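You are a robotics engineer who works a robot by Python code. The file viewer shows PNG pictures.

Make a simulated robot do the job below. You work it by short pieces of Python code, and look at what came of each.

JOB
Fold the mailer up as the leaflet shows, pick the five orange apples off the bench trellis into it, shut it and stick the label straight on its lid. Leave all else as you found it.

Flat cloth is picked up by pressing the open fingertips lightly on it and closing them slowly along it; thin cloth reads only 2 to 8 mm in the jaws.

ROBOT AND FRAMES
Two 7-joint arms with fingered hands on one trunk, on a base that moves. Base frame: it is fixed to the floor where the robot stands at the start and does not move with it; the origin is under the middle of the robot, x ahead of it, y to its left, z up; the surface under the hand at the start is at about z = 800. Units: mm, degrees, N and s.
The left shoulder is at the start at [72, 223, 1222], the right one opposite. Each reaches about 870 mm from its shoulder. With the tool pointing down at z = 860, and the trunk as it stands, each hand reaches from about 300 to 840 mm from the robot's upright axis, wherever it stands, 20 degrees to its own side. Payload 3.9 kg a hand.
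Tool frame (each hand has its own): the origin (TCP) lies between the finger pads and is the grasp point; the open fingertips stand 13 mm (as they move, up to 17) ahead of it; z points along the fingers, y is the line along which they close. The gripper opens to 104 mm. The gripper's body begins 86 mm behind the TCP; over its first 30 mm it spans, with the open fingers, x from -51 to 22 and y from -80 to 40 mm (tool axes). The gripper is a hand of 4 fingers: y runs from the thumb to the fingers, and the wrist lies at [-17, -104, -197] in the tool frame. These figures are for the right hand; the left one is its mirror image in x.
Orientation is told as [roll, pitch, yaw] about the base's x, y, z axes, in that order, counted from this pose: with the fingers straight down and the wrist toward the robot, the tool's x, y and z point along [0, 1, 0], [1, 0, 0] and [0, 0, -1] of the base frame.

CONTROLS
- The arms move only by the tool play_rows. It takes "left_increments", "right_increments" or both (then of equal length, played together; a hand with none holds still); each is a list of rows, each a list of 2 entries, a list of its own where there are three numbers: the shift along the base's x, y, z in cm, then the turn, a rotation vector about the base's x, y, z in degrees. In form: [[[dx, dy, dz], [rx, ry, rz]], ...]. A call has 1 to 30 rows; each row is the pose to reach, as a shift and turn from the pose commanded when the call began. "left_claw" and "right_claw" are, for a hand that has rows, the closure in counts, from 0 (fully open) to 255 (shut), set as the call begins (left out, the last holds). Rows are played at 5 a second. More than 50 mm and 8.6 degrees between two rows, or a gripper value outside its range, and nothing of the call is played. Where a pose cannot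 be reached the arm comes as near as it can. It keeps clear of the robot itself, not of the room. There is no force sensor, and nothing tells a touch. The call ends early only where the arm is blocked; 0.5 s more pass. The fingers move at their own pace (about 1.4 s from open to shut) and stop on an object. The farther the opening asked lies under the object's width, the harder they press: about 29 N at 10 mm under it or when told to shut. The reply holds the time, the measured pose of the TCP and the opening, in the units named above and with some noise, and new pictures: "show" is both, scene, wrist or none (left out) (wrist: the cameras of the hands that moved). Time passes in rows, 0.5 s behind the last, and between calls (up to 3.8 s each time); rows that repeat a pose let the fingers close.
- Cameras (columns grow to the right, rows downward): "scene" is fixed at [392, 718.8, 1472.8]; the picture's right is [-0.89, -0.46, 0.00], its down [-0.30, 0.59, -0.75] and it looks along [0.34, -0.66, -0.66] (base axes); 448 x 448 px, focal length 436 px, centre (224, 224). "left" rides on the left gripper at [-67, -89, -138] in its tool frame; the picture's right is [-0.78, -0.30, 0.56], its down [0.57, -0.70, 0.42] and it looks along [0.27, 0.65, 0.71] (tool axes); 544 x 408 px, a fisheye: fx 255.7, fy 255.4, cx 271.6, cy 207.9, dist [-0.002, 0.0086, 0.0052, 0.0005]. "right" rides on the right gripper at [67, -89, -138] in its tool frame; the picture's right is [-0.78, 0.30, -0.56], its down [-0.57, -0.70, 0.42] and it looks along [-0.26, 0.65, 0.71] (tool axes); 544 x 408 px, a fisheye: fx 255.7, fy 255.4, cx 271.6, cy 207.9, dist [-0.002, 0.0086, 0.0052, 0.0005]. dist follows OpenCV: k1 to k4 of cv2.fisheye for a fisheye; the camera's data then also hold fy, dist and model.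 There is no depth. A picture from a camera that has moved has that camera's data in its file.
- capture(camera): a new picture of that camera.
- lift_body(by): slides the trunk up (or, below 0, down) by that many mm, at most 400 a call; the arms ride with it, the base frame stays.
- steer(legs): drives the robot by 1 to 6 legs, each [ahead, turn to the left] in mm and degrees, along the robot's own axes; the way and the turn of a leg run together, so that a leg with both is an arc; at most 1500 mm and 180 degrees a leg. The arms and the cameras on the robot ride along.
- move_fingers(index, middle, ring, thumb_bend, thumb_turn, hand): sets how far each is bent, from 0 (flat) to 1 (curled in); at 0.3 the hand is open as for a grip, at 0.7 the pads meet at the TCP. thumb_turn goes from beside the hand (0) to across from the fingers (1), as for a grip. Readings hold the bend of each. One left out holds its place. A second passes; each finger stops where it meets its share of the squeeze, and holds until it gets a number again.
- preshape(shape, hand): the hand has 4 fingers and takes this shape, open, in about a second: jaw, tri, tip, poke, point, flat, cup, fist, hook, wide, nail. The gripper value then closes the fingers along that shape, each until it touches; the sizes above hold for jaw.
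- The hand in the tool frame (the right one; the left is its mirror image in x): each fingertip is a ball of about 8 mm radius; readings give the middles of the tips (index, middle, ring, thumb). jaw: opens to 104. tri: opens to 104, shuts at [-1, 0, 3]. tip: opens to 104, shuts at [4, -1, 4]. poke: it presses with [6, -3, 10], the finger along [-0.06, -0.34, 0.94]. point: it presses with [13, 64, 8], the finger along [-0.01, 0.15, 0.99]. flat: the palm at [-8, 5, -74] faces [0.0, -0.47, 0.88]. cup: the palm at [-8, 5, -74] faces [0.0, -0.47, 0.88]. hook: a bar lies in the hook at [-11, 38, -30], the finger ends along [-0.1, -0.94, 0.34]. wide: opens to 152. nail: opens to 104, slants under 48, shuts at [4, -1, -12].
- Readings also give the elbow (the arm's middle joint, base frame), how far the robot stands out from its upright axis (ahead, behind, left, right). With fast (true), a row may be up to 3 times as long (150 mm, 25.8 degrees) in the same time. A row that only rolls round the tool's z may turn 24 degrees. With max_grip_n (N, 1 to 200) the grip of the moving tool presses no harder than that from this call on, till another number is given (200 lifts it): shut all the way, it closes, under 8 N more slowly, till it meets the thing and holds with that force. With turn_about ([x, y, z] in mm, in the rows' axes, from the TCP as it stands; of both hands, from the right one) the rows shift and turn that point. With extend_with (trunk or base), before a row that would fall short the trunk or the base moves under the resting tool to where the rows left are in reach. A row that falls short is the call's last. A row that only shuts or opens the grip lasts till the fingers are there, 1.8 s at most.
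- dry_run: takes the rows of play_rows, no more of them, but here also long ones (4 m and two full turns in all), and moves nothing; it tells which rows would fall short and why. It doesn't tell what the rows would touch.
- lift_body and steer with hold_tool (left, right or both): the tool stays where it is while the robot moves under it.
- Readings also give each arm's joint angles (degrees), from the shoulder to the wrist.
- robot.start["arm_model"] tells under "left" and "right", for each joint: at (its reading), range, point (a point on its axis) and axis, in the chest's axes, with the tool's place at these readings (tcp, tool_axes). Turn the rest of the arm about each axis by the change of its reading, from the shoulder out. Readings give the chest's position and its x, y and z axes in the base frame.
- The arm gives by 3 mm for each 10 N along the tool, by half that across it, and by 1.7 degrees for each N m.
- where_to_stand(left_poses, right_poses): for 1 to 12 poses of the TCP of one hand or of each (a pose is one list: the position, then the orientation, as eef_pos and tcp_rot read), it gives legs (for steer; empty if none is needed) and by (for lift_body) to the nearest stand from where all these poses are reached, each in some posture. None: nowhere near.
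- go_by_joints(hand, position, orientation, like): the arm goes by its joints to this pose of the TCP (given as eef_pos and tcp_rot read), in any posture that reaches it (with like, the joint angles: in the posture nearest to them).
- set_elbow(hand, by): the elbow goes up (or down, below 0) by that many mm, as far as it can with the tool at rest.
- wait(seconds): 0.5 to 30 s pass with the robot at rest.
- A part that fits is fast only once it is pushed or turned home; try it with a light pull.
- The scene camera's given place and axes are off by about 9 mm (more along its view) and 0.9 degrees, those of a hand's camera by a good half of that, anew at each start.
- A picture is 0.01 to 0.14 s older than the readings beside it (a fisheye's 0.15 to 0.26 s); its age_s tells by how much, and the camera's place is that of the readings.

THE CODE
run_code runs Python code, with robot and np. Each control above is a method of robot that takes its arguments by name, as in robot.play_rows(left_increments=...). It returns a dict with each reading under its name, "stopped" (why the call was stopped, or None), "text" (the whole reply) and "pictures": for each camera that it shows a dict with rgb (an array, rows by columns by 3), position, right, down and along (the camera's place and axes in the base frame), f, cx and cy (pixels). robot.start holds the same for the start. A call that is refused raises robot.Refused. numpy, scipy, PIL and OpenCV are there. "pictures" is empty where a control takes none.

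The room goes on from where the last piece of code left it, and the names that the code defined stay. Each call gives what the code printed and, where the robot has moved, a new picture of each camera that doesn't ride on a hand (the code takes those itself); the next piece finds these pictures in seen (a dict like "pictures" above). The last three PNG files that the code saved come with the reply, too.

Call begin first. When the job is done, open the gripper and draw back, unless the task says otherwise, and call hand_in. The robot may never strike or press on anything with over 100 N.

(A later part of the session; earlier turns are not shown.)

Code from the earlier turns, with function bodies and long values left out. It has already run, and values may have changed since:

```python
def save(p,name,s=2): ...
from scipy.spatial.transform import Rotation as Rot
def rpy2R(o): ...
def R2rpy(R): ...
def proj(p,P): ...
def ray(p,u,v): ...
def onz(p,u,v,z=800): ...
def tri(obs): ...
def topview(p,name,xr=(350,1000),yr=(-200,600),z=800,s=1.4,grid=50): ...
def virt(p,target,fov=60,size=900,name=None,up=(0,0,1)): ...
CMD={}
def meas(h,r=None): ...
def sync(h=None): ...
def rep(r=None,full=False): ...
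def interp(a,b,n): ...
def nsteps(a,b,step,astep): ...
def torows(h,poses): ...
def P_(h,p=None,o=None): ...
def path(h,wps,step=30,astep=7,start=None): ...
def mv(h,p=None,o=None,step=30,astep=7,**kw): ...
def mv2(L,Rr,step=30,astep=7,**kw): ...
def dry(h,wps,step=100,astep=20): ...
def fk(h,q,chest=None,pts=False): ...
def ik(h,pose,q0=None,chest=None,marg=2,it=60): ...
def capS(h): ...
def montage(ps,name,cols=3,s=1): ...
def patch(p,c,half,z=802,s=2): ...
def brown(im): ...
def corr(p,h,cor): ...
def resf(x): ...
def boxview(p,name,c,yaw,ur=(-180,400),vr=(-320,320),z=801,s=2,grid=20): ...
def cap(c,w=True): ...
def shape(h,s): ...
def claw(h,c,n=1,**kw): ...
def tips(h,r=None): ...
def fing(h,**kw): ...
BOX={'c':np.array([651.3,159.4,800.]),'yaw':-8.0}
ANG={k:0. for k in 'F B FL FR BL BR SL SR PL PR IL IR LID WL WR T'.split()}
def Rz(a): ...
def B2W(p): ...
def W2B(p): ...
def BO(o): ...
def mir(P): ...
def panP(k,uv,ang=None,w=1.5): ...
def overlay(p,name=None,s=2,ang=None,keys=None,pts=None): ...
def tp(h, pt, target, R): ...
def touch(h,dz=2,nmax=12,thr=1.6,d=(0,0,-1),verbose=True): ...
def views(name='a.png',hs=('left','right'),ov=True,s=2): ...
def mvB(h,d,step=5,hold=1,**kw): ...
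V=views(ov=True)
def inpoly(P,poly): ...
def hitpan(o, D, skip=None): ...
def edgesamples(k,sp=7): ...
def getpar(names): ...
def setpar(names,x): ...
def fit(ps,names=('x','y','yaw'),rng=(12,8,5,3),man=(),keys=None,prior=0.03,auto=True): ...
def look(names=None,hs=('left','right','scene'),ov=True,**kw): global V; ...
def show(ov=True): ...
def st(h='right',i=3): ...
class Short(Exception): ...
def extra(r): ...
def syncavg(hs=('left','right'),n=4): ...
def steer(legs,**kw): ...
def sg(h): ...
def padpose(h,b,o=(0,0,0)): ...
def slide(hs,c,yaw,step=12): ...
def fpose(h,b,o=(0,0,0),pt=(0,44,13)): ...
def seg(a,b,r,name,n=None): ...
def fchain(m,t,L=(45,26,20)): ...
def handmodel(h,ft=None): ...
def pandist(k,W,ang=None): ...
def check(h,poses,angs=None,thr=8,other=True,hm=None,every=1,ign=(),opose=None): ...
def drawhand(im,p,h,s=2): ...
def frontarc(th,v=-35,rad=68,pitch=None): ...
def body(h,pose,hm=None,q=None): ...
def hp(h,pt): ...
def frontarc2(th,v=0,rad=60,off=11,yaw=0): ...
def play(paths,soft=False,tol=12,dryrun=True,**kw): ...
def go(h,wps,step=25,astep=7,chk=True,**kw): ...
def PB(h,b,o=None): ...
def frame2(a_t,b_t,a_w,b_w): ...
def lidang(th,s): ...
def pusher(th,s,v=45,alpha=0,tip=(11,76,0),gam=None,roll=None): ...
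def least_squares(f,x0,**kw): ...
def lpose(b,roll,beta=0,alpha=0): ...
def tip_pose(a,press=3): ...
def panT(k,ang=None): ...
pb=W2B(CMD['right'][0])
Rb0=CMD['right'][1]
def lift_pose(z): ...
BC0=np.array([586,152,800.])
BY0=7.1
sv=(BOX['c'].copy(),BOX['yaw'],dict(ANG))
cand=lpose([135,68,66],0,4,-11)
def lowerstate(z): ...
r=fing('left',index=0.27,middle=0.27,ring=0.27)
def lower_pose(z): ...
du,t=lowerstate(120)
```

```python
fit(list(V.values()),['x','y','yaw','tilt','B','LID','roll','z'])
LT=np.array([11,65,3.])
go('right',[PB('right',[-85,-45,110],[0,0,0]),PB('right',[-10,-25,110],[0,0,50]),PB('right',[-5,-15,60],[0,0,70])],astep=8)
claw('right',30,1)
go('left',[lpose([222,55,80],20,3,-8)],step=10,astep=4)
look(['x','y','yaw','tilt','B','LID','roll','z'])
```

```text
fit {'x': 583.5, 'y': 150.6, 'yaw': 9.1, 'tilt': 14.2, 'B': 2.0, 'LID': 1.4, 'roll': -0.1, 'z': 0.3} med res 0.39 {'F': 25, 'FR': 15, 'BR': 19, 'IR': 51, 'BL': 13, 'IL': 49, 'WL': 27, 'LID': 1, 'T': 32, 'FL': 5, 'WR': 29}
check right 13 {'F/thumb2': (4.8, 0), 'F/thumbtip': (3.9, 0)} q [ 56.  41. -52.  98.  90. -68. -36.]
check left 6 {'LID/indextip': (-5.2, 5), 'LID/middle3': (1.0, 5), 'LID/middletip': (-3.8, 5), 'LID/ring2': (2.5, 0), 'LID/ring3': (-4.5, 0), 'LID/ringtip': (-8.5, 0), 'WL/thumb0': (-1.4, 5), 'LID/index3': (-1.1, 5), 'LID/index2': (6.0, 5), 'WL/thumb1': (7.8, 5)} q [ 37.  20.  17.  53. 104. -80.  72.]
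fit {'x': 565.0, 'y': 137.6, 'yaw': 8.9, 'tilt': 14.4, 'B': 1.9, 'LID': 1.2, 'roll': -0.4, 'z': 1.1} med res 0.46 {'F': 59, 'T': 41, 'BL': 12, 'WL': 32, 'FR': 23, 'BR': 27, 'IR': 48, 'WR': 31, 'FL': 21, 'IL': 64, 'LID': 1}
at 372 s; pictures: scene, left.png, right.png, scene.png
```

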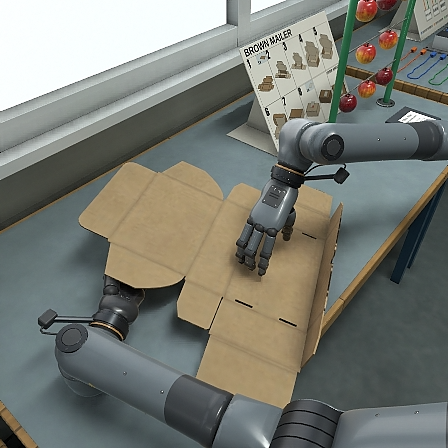

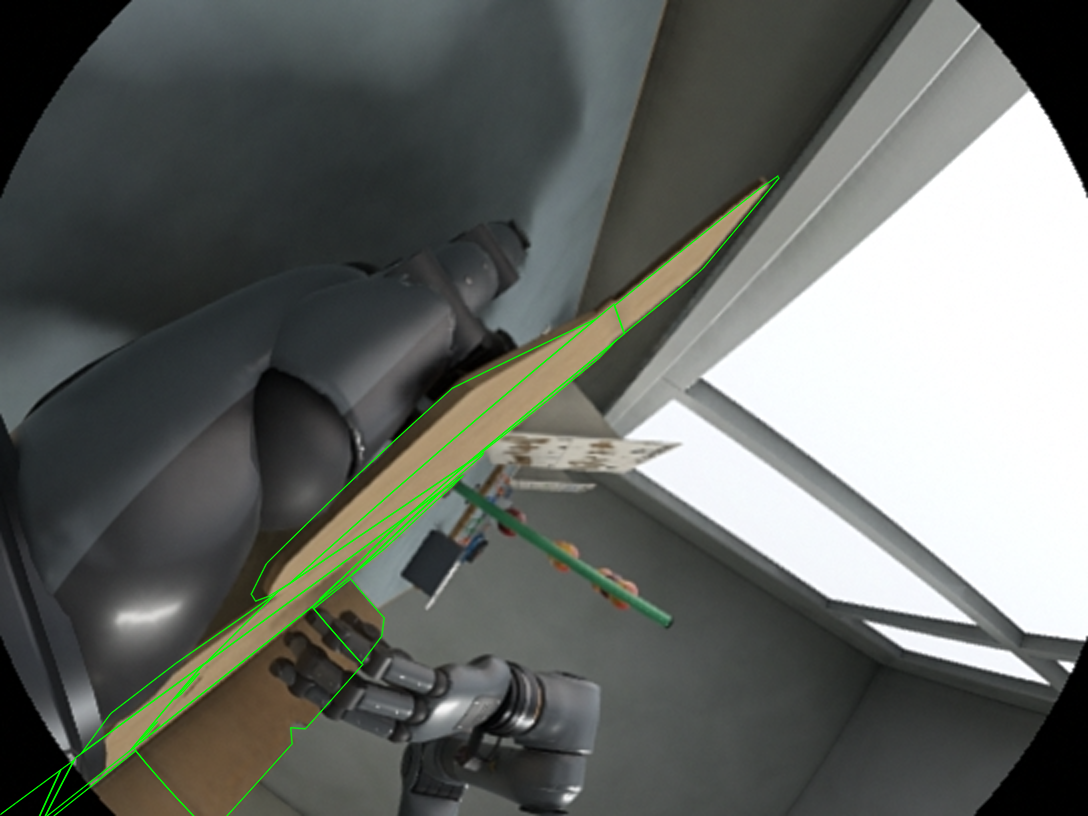

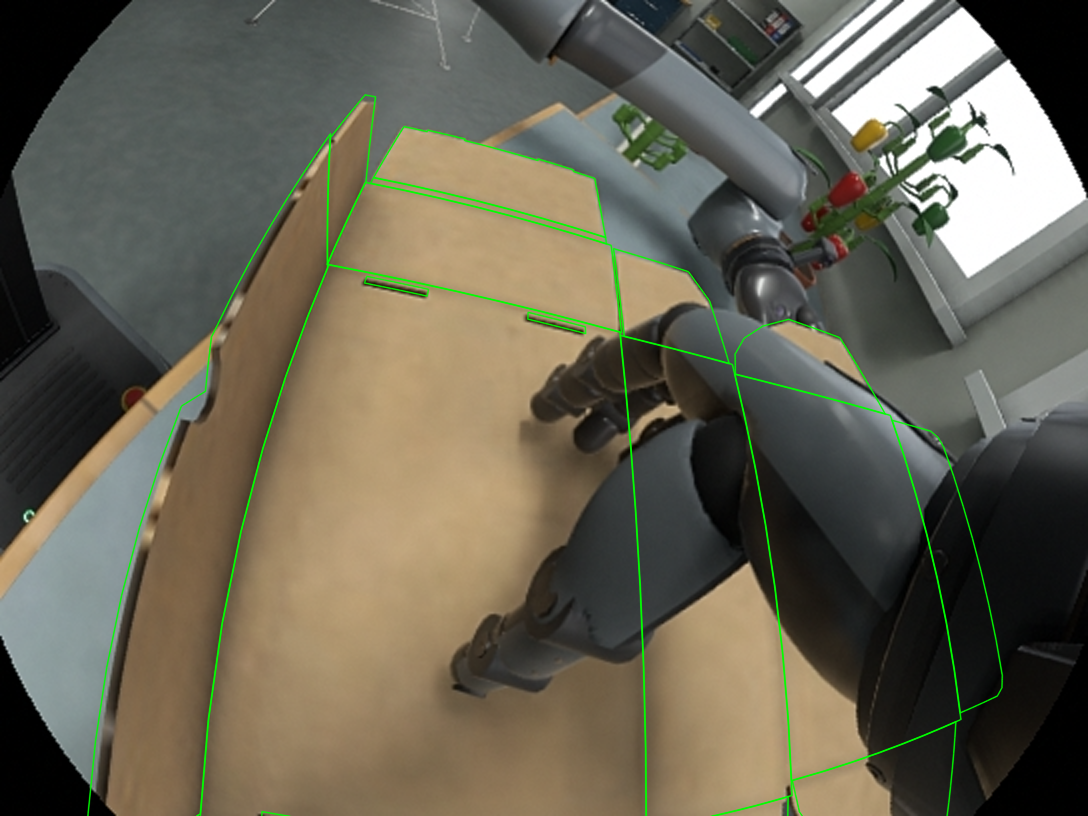

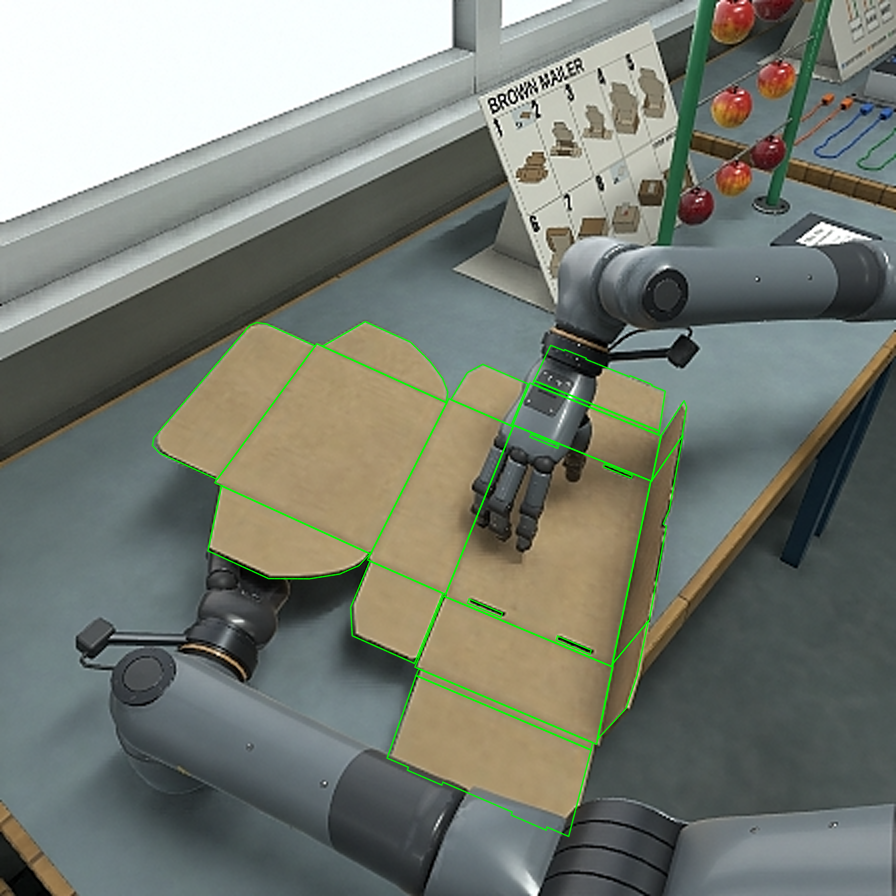

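```python
go('right',[PB('right',[0,-10,52],[0,0,78])],chk=False)
play({'right':path('right',[PB('right',[0,-10,18])],step=4)}); rep()
play({'right':path('right',[PB('right',[0,-10,7])],step=3)}); rep()
ANG.update(tilt=0,roll=0,z=0,B=28,LID=3,F=88)
look(['x','y','yaw','B','LID','WL'],rng=(20,15,12,8,5,3)); print(W2B(tips('left')),W2B(tips('right')))
```

```text
left [779.5 285.4 925.7] [-151.9   43.3  -58. ] gap 40.8 err [ 0.3  0.7 -0.6] [ 0.2 -0.  -0.1]
right [566.7 127.  820.2] [-0.5 -0.6 86.7] gap 90.8 err [ 0.1 -0.7  2.2] [ 0.6 -0.5 -0.2]
t 375.3 base [48.3, 265.7, -14.1] chest [47.4, 264.4, 1131.2] stopped None
left [778.3 285.4 926.6] [-151.8   43.1  -57.9] gap 40.8 err [-0.9  0.7  0.3] [ 0.1 -0.2 -0.1]
right [567.1 129.1 813.4] [-0.7 -1.2 86.7] gap 89.6 err [0.5 1.4 6.4] [ 1.2 -0.8 -0.2]
t 376.6 base [48.3, 265.7, -14.1] chest [47.1, 264.4, 1131.2] stopped None
fit {'x': 563.1, 'y': 137.7, 'yaw': 9.1, 'B': 25.4, 'LID': 6.0, 'WL': -0.6} med res 0.54 {'F': 58, 'T': 44, 'WL': 21, 'FR': 17, 'BR': 25, 'IR': 43, 'WR': 33, 'base': 60, 'LID': 2, 'FL': 13, 'BL': 14, 'IL': 41}
[[265.8  69.   88.5]
 [243.5  65.6  81.1]
 [221.9  67.7  66.9]
 [299.6 110.7  72.7]] [[  2.3  45.7  11.1]
 [ 25.   40.3  11.1]
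 [ 47.5  35.9  14.1]
 [ -9.  -62.6  10.5]]
at 377 s; pictures: scene, left.png, right.png, scene.png
```

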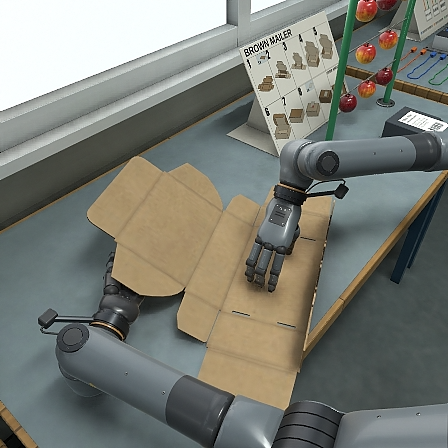

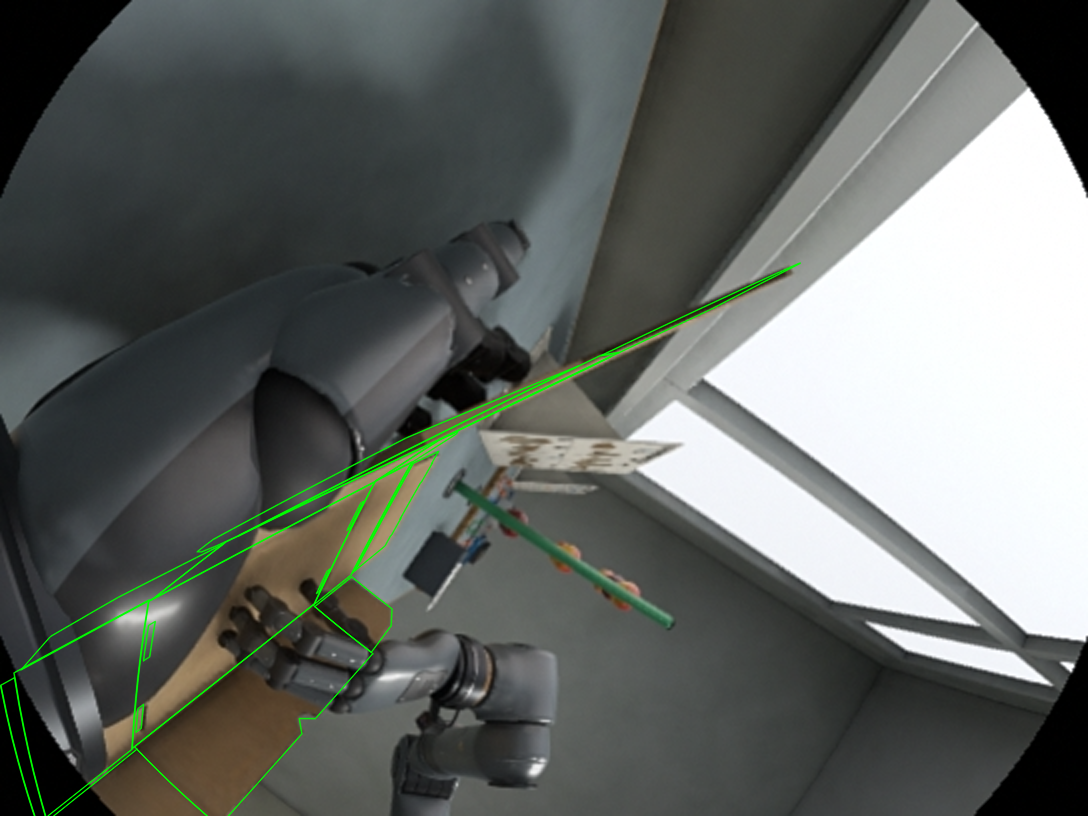

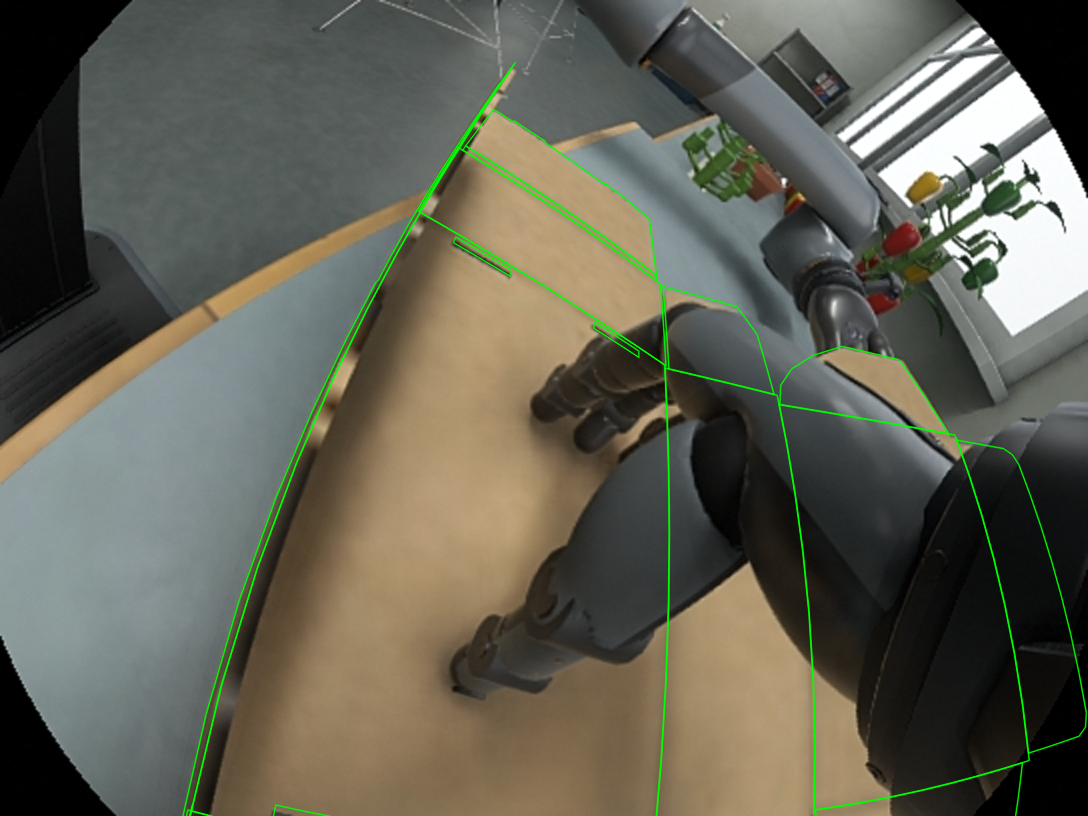

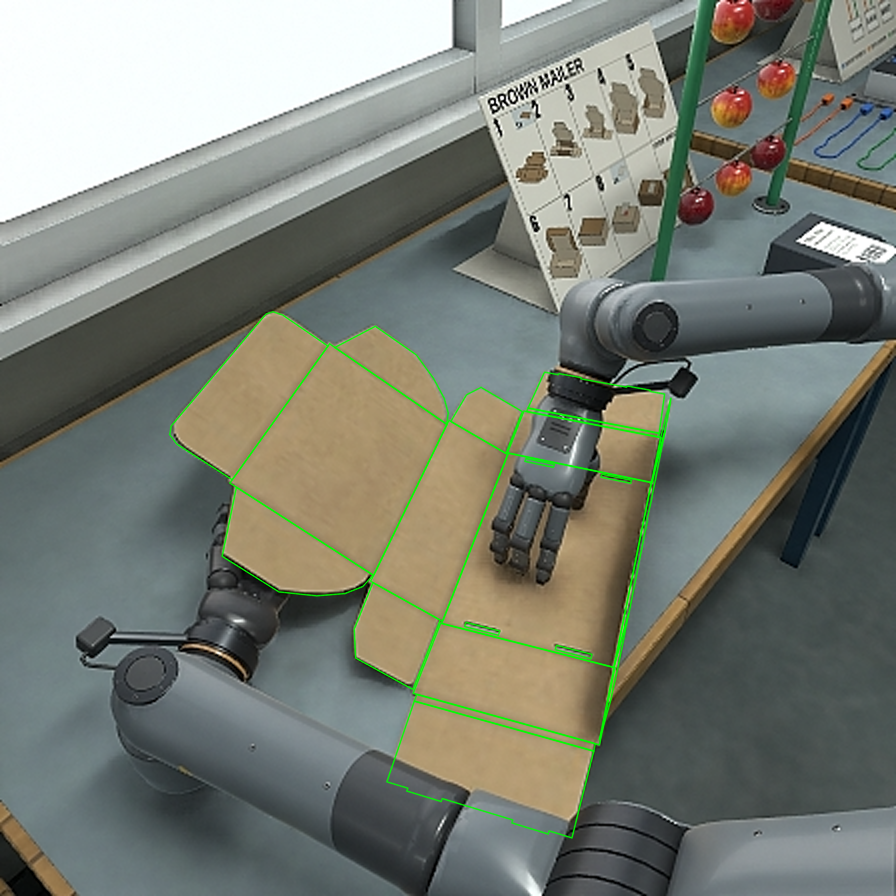

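```python
def sweep(ths,ss,als,gams,v=55):
    P=[];A=[]
    for th,s,al,g in zip(ths,ss,als,gams):
        p,a=pusher(th,s,v=v,alpha=al,tip=LT,gam=g); P.append(p);A.append(a)
    return P,A
ths=np.arange(28,77,4); P,A=sweep(ths,np.interp(ths,[28,76],[98,75]),np.interp(ths,[28,50],[-6,0]),[6]*len(ths))
check('left',P,A); play({'left':path('left',P,step=15)}); rep()
ANG.update(B=75,LID=7)
look(['x','y','yaw','B','LID','WL'],rng=(20,15,12,8,5,3))
```

```text
check left 13 {'LID/index3': (4.6, 0), 'LID/indextip': (0.1, 0), 'LID/middle3': (4.4, 0), 'LID/middletip': (-0.8, 0), 'LID/ringtip': (5.3, 0)} q [ 23.  16.  15.  87. 102. -89.  30.]
left [628.1 258.6 967.8] [-96.    5.2 -42.4] gap 40.5 err [-0.8  1.4  1.5] [ 0.3 -0.   0.1]
right [567.3 128.5 814.4] [-0.7 -0.9 86.9] gap 89.9 err [0.7 0.8 7.4] [ 0.9 -0.7  0. ]
t 380.6 base [48.3, 265.7, -14.0] chest [46.7, 264.4, 1131.1] stopped None
fit {'x': 562.2, 'y': 136.9, 'yaw': 9.2, 'B': 73.2, 'LID': 10.4, 'WL': 1.6} med res 0.56 {'F': 52, 'B': 6, 'LID': 10, 'T': 79, 'BL': 33, 'SL': 1, 'WL': 44, 'base': 35, 'FL': 8, 'IL': 38, 'FR': 2, 'BR': 11, 'IR': 14, 'WR': 14}
at 381 s; pictures: scene, left.png, right.png, scene.png
```

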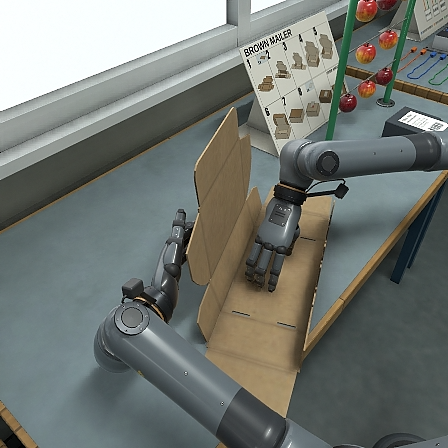

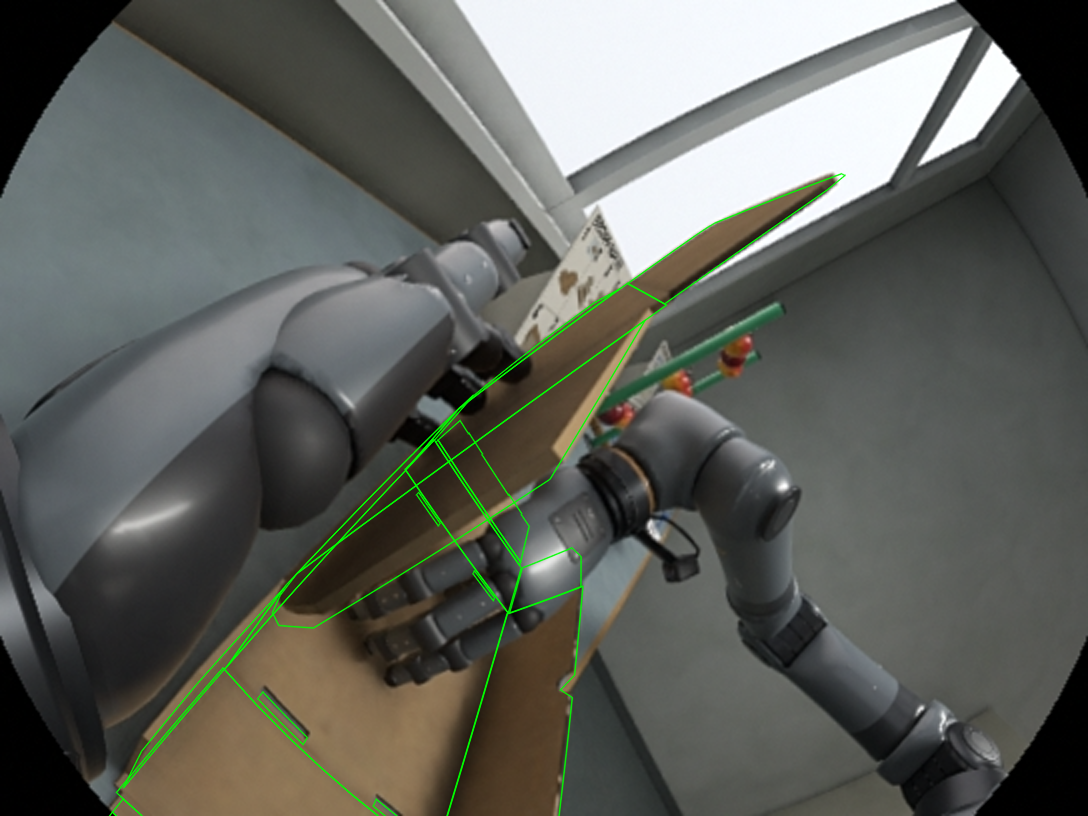

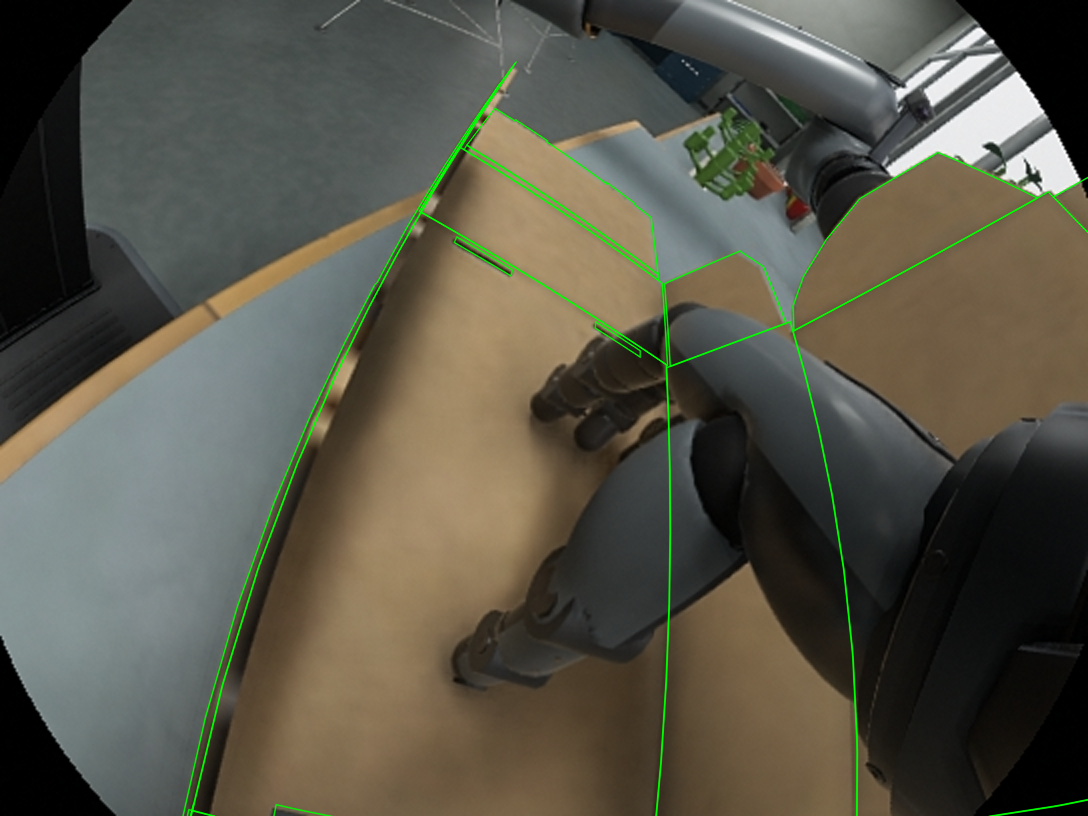

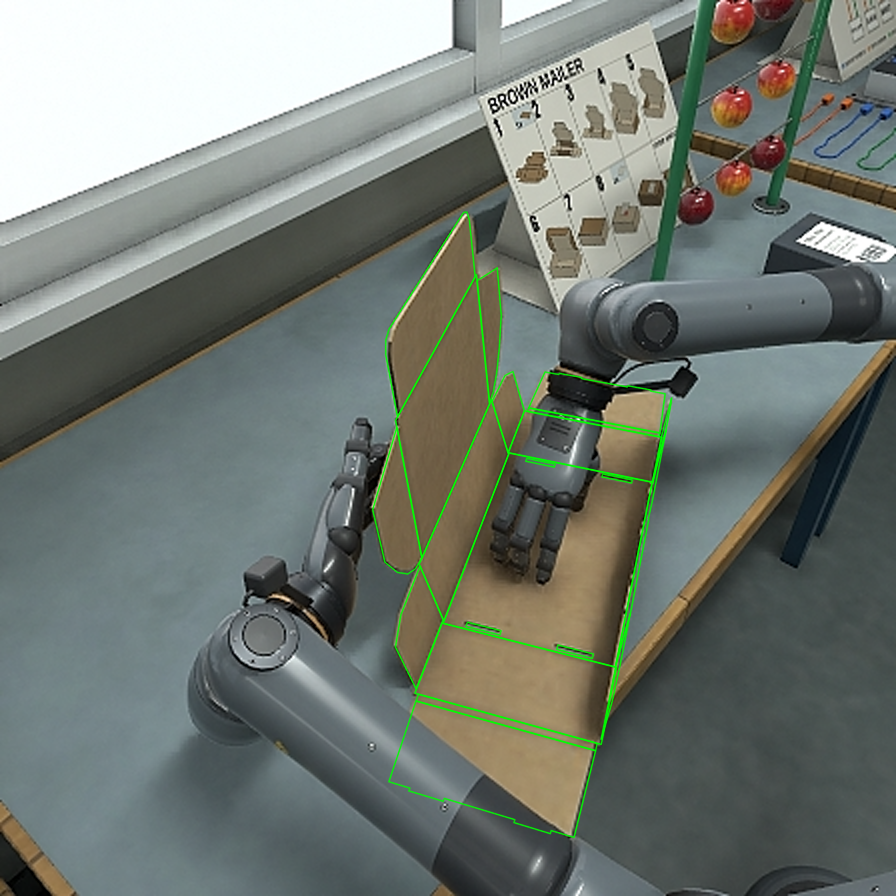

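```python
ths=np.arange(68,27,-8); P,A=sweep(ths,[85]*len(ths),np.interp(ths,[28,50],[-6,0]),np.interp(ths,[30,70],[0,8]))
play({'left':path('left',P,step=20)})
ANG.update(B=35,LID=0)
look(['x','y','yaw','B','LID'],rng=(20,15,12,8,5,3),hs=('left','right','scene'))
```

```text
fit {'x': 563.9, 'y': 136.4, 'yaw': 9.1, 'B': 35.0, 'LID': 3.2} med res 0.49 {'F': 48, 'LID': 3, 'WL': 35, 'BR': 18, 'WR': 30, 'base': 47, 'T': 30, 'FL': 12, 'BL': 16, 'IL': 34, 'FR': 5, 'IR': 14}
at 385 s; pictures: scene, left.png, right.png, scene.png
```

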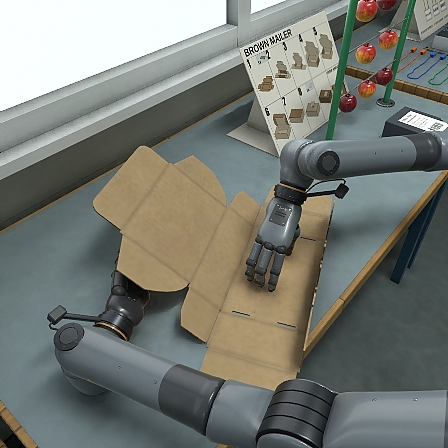

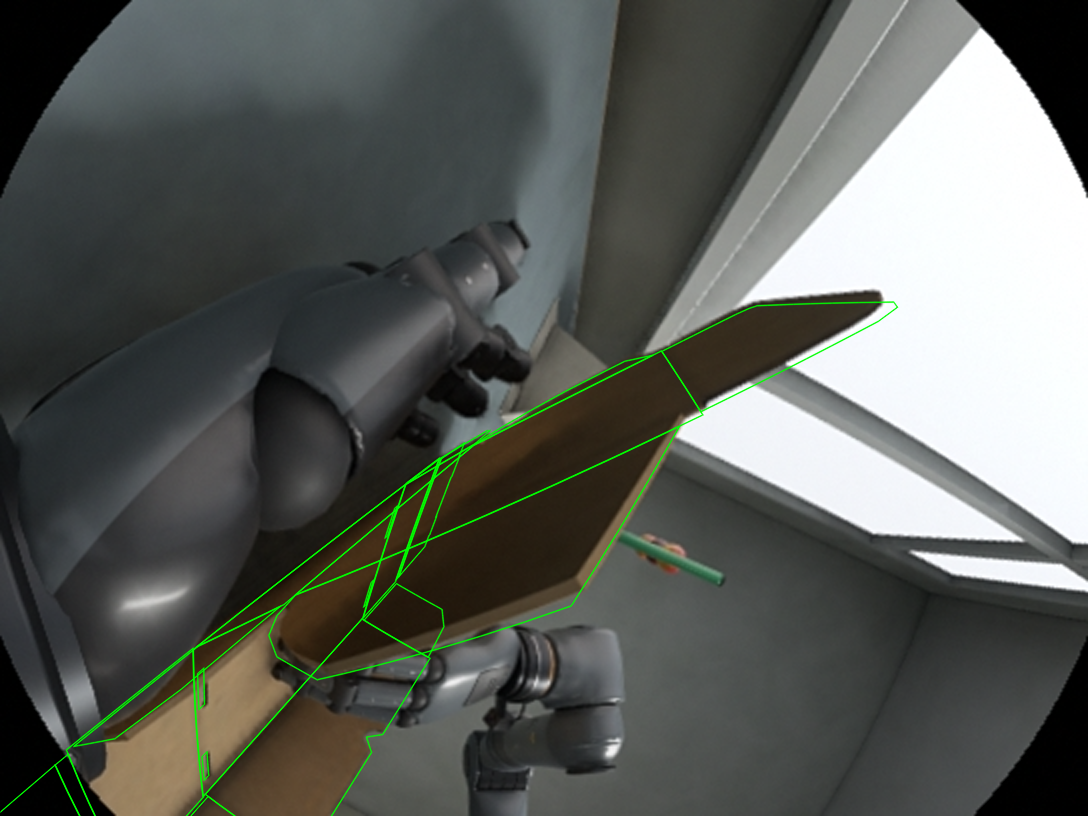

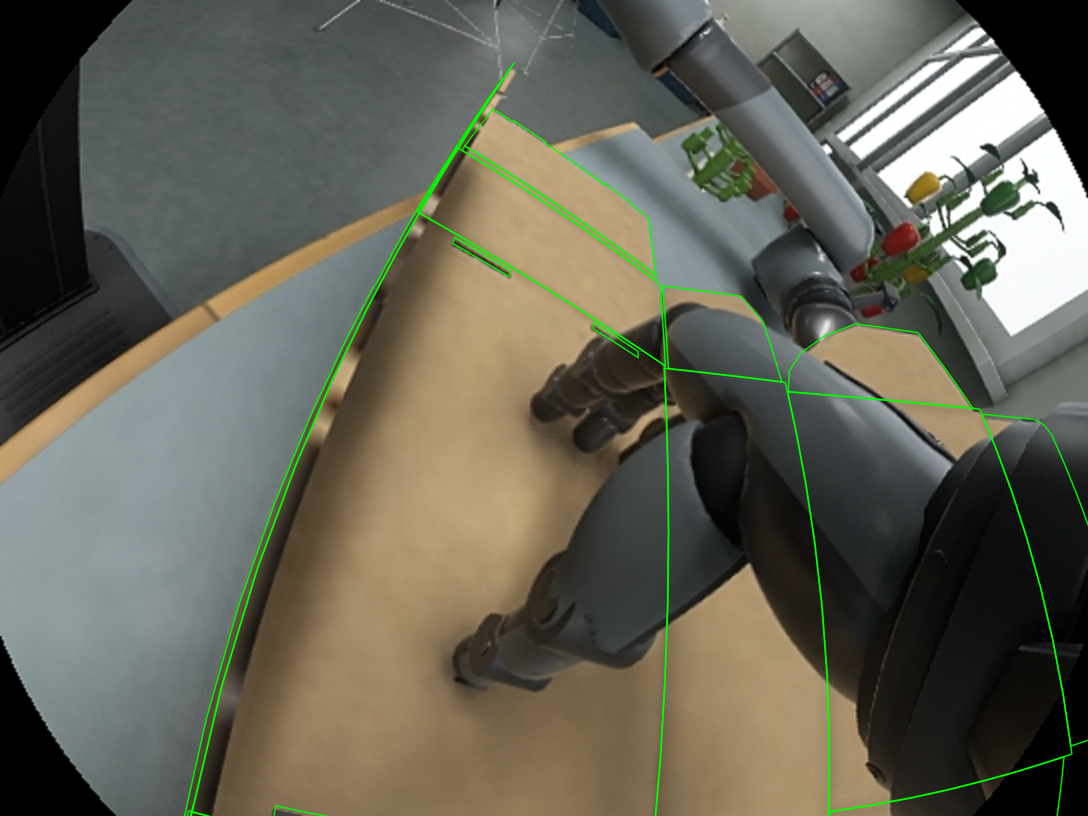

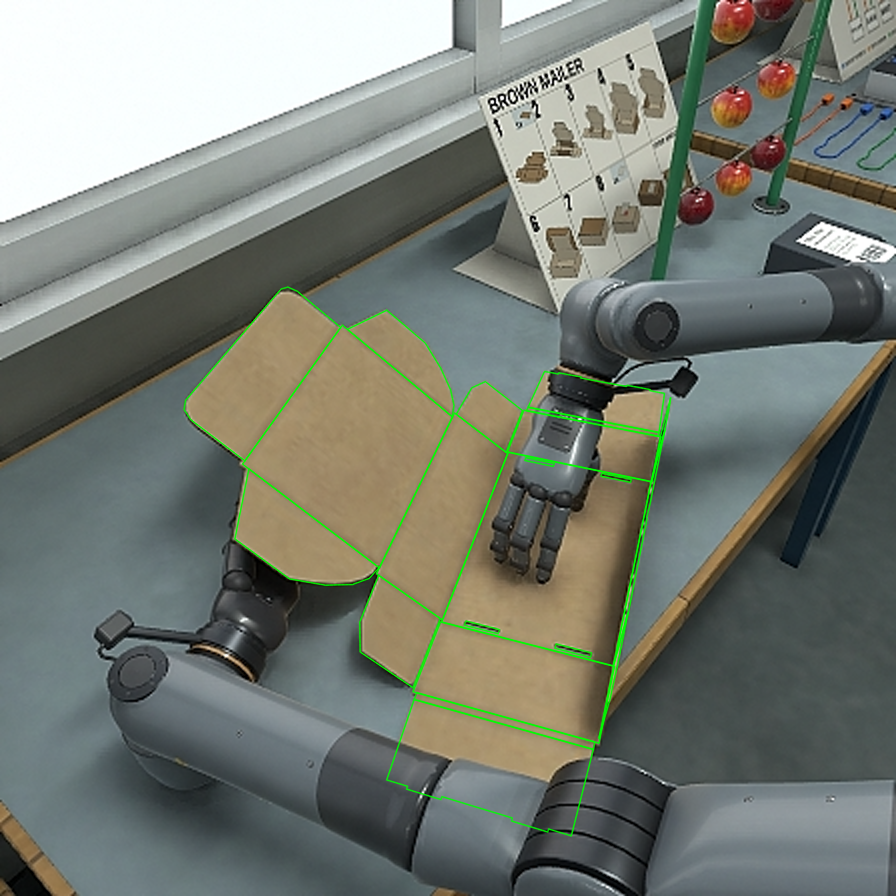

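```python
mvB('right',[0,0,25],step=8)
HR=PB('right',[2,-250,15],[0,0,20])
go('right',[PB('right',[0,-60,110],[0,0,70]),PB('right',[0,-245,100],[0,0,25]),PB('right',[2,-250,24],[0,0,20])])
claw('right',0,1)
play({'right':path('right',[PB('right',[2,-250,6])],step=4)}); rep(full=True); print(W2B(tips('right')))
ths=np.arange(30,141,5); ss=np.interp(ths,[30,60,100,140],[90,95,90,55]); gs=np.interp(ths,[30,75,135],[2,11,12])
P,A=sweep(ths,ss,np.interp(ths,[28,50],[-6,0]),gs,v=25)
check('left',P,A); check('right',[CMD['right']]*len(A),A,thr=15,other=False,ign=('indextip','middletip','ringtip','thumbtip','index3','middle3','ring3','thumb2'))
```

```text
check right 16 {} q [ 41.  62. -45.  98.  76. -51.  -7.]
left [761.4 275.6 913.9] [-142.8   38.3  -55.8] gap 41.0 err [-0.6  1.6  0.6] [ 0.1 -0.3 -0.2]
   j [42.2, 19.7, 18.1, 41.2, 103.8, -86.7, 58.0] elb [412.1, 479.1, 953.5] bend [0.28, 0.27, 0.27, 0.35, 0.0] tips [[-12.7, 62.7, 0.9], [11.6, 65.1, 3.2], [34.3, 63.9, -0.8], [-41.2, 55.6, -46.7]]
right [ 604.3 -111.3  812.7] [-0.4 -1.3 29.1] gap 99.7 err [-1.  -1.1  6.7] [ 0.3 -1.3  0. ]
   j [39.4, 61.9, -45.6, 97.2, 75.5, -48.7, -8.0] elb [171.5, -228.1, 1038.6] bend [0.32, 0.31, 0.3, 0.34, 0.98] tips [[12.1, 58.1, 1.1], [-11.4, 59.4, 2.8], [-35.3, 59.6, 0.6], [0.2, -60.2, 1.6]]
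t 392.6 base [48.3, 265.7, -14.1] chest [46.4, 266.9, 1130.1] stopped None
[[  51.3 -219.7   12.8]
 [  60.6 -241.3   11.3]
 [  68.9 -263.7   13.7]
 [ -55.7 -271.4    9.7]]
check left 23 {'LID/index3': (4.7, 0), 'LID/indextip': (-0.1, 0), 'LID/middle3': (5.1, 0), 'LID/middletip': (-0.1, 0), 'LID/ring3': (6.1, 0), 'LID/ringtip': (2.0, 0), 'WL/flange': (-1.9, 0), 'table/wrist': (1.0, 0)} q [ -3.  10.  -2. 121.  79. -76. -28.]
check right 23 {'PR/index2': (14.0, 22), 'IR/index2': (12.8, 22), 'IR/middle2': (10.3, 0), 'IR/ring2': (13.3, 0), 'IR/thumb1': (10.8, 22), 'table/index3': (3.5, 0), 'table/indextip': (-3.1, 22), 'table/middle2': (13.3, 0), 'table/middle3': (1.6, 22), 'table/middletip': (-4.8, 0), 'table/ring3': (4.0, 0), 'table/ringtip': (-2.6, 22), 'table/thumb1': (13.8, 22), 'table/thumb2': (2.7, 22), 'table/thumbtip': (-3.6, 22), 'BR/index1': (8.8, 18), 'BR/index2': (7.0, 22)} q [ 40.  61. -46.  96.  76. -50.  -9.]
at 393 s; pictures: scene
```

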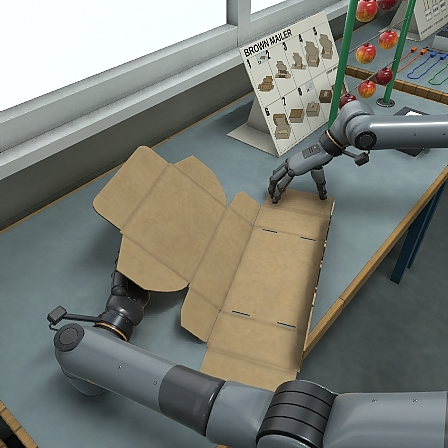

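```python
def bsweep(ths):
    ths=np.array(ths,float); P=[];A=[]
    for th in ths:
        p,a=pusher(th,np.interp(th,[30,60,100,140],[90,95,90,55]),v=np.interp(th,[35,60],[55,32]),alpha=np.interp(th,[28,50],[-7,2]),tip=LT,gam=np.interp(th,[30,75,135],[2,11,12])); P.append(p);A.append(a)
    return P,A
P,A=bsweep(np.arange(35,106,5)); check('left',P,A); play({'left':path('left',P,step=20)})
ANG.update(B=105,LID=12)
V={h:cap(h,False) for h in ['left','right','scene']}; fit(list(V.values()),['x','y','yaw','B','LID'],rng=(20,15,12,8,5,3)); show(); rep()
```

```text
check left 15 {'LID/index3': (4.9, 0), 'LID/indextip': (-0.0, 0), 'LID/middle3': (5.2, 0), 'LID/middletip': (-0.1, 14), 'LID/ring3': (6.3, 0), 'LID/ringtip': (2.0, 0)} q [ 13.  12.   8. 110.  91. -87.   9.]
fit {'x': 562.7, 'y': 137.4, 'yaw': 9.0, 'B': 105.7, 'LID': 8.6} med res 0.52 {'base': 37, 'F': 44, 'B': 41, 'LID': 28, 'T': 35, 'BL': 8, 'WL': 3, 'FR': 18, 'BR': 15, 'IR': 38, 'WR': 18, 'SR': 13, 'IL': 20}
left [543.5 221.2 952.1] [-67.8 -15.6 -47. ] gap 41.0 err [-1.   0.9  0.8] [ 0.2 -0.4  0.4]
right [ 603.8 -111.7  813.2] [-0.5 -1.3 29.1] gap 90.5 err [-1.5 -1.5  7.2] [ 0.2 -1.4  0. ]
t 396.3 base [48.3, 265.7, -14.0] chest [46.2, 265.4, 1131.9] stopped None
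at 396 s; pictures: scene, left.png, right.png, scene.png
```

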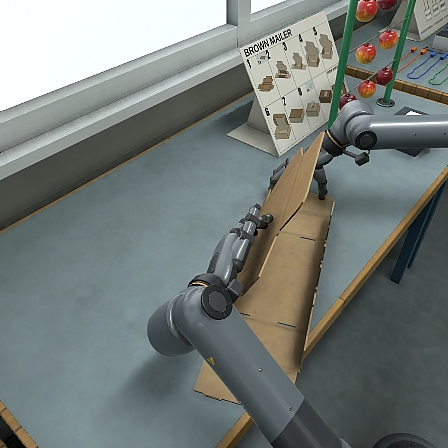

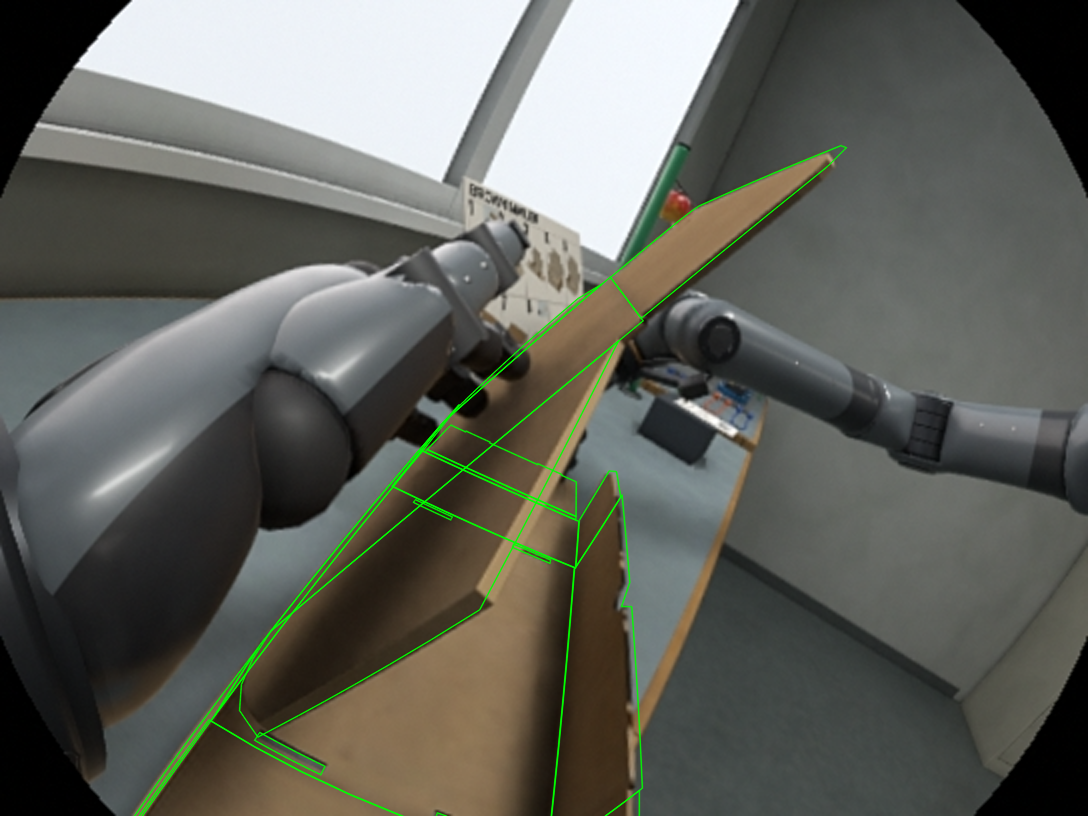

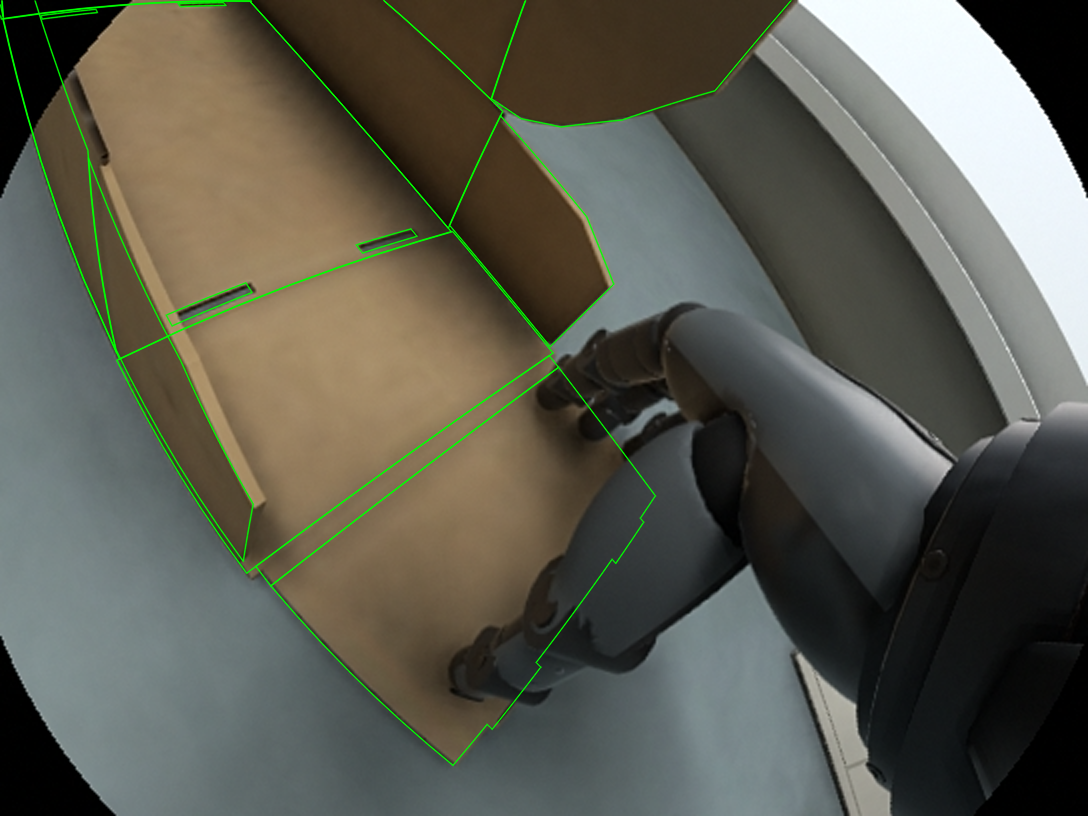

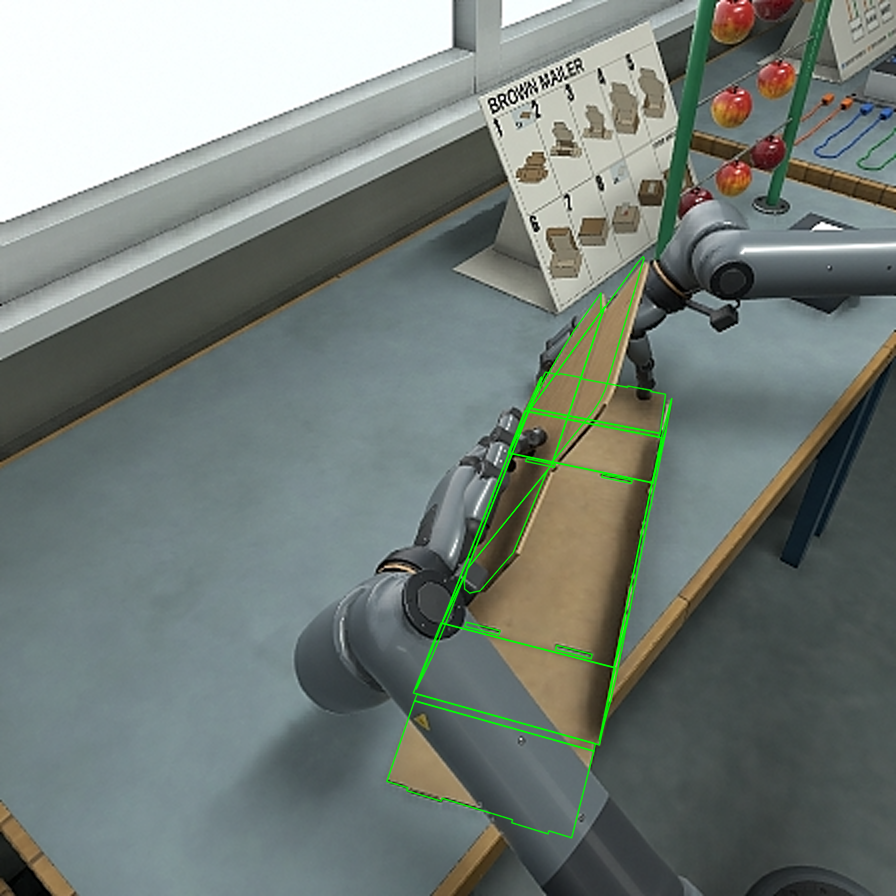

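```python
def backbend(top,start):
    ths=list(np.arange(start,top,5))+[top,top]
    P,A=bsweep(ths); play({'left':path('left',P,step=20)+[P[-1]]})
    Vp={h:cap(h,False) for h in ['left','right','scene']}
    P,A=bsweep(np.arange(top-8,62,-8)); play({'left':path('left',P,step=25)})
    ANG.update(B=top,LID=9); fit(list(Vp.values()),['x','y','yaw','B','LID'],rng=(15,12,8,5,3))
    ANG.update(B=top-44,LID=2); look(['x','y','yaw','B','LID'],rng=(20,15,12,8,5,3))
backbend(128,110)
```

```text
fit {'x': 563.7, 'y': 137.2, 'yaw': 8.9, 'B': 128.5, 'LID': 8.1} med res 0.44 {'F': 14, 'B': 60, 'LID': 26, 'T': 75, 'FL': 2, 'WL': 1, 'WR': 36, 'BR': 20, 'SR': 19, 'IR': 17, 'base': 41, 'IL': 15}
fit {'x': 563.1, 'y': 137.5, 'yaw': 9.1, 'B': 90.0, 'LID': 1.9} med res 0.5 {'LID': 3, 'T': 64, 'WL': 31, 'BR': 23, 'SR': 10, 'IR': 25, 'WR': 41, 'base': 30, 'F': 29, 'BL': 17, 'SL': 1, 'IL': 7, 'FR': 2}
at 408 s; pictures: scene, left.png, right.png, scene.png
```

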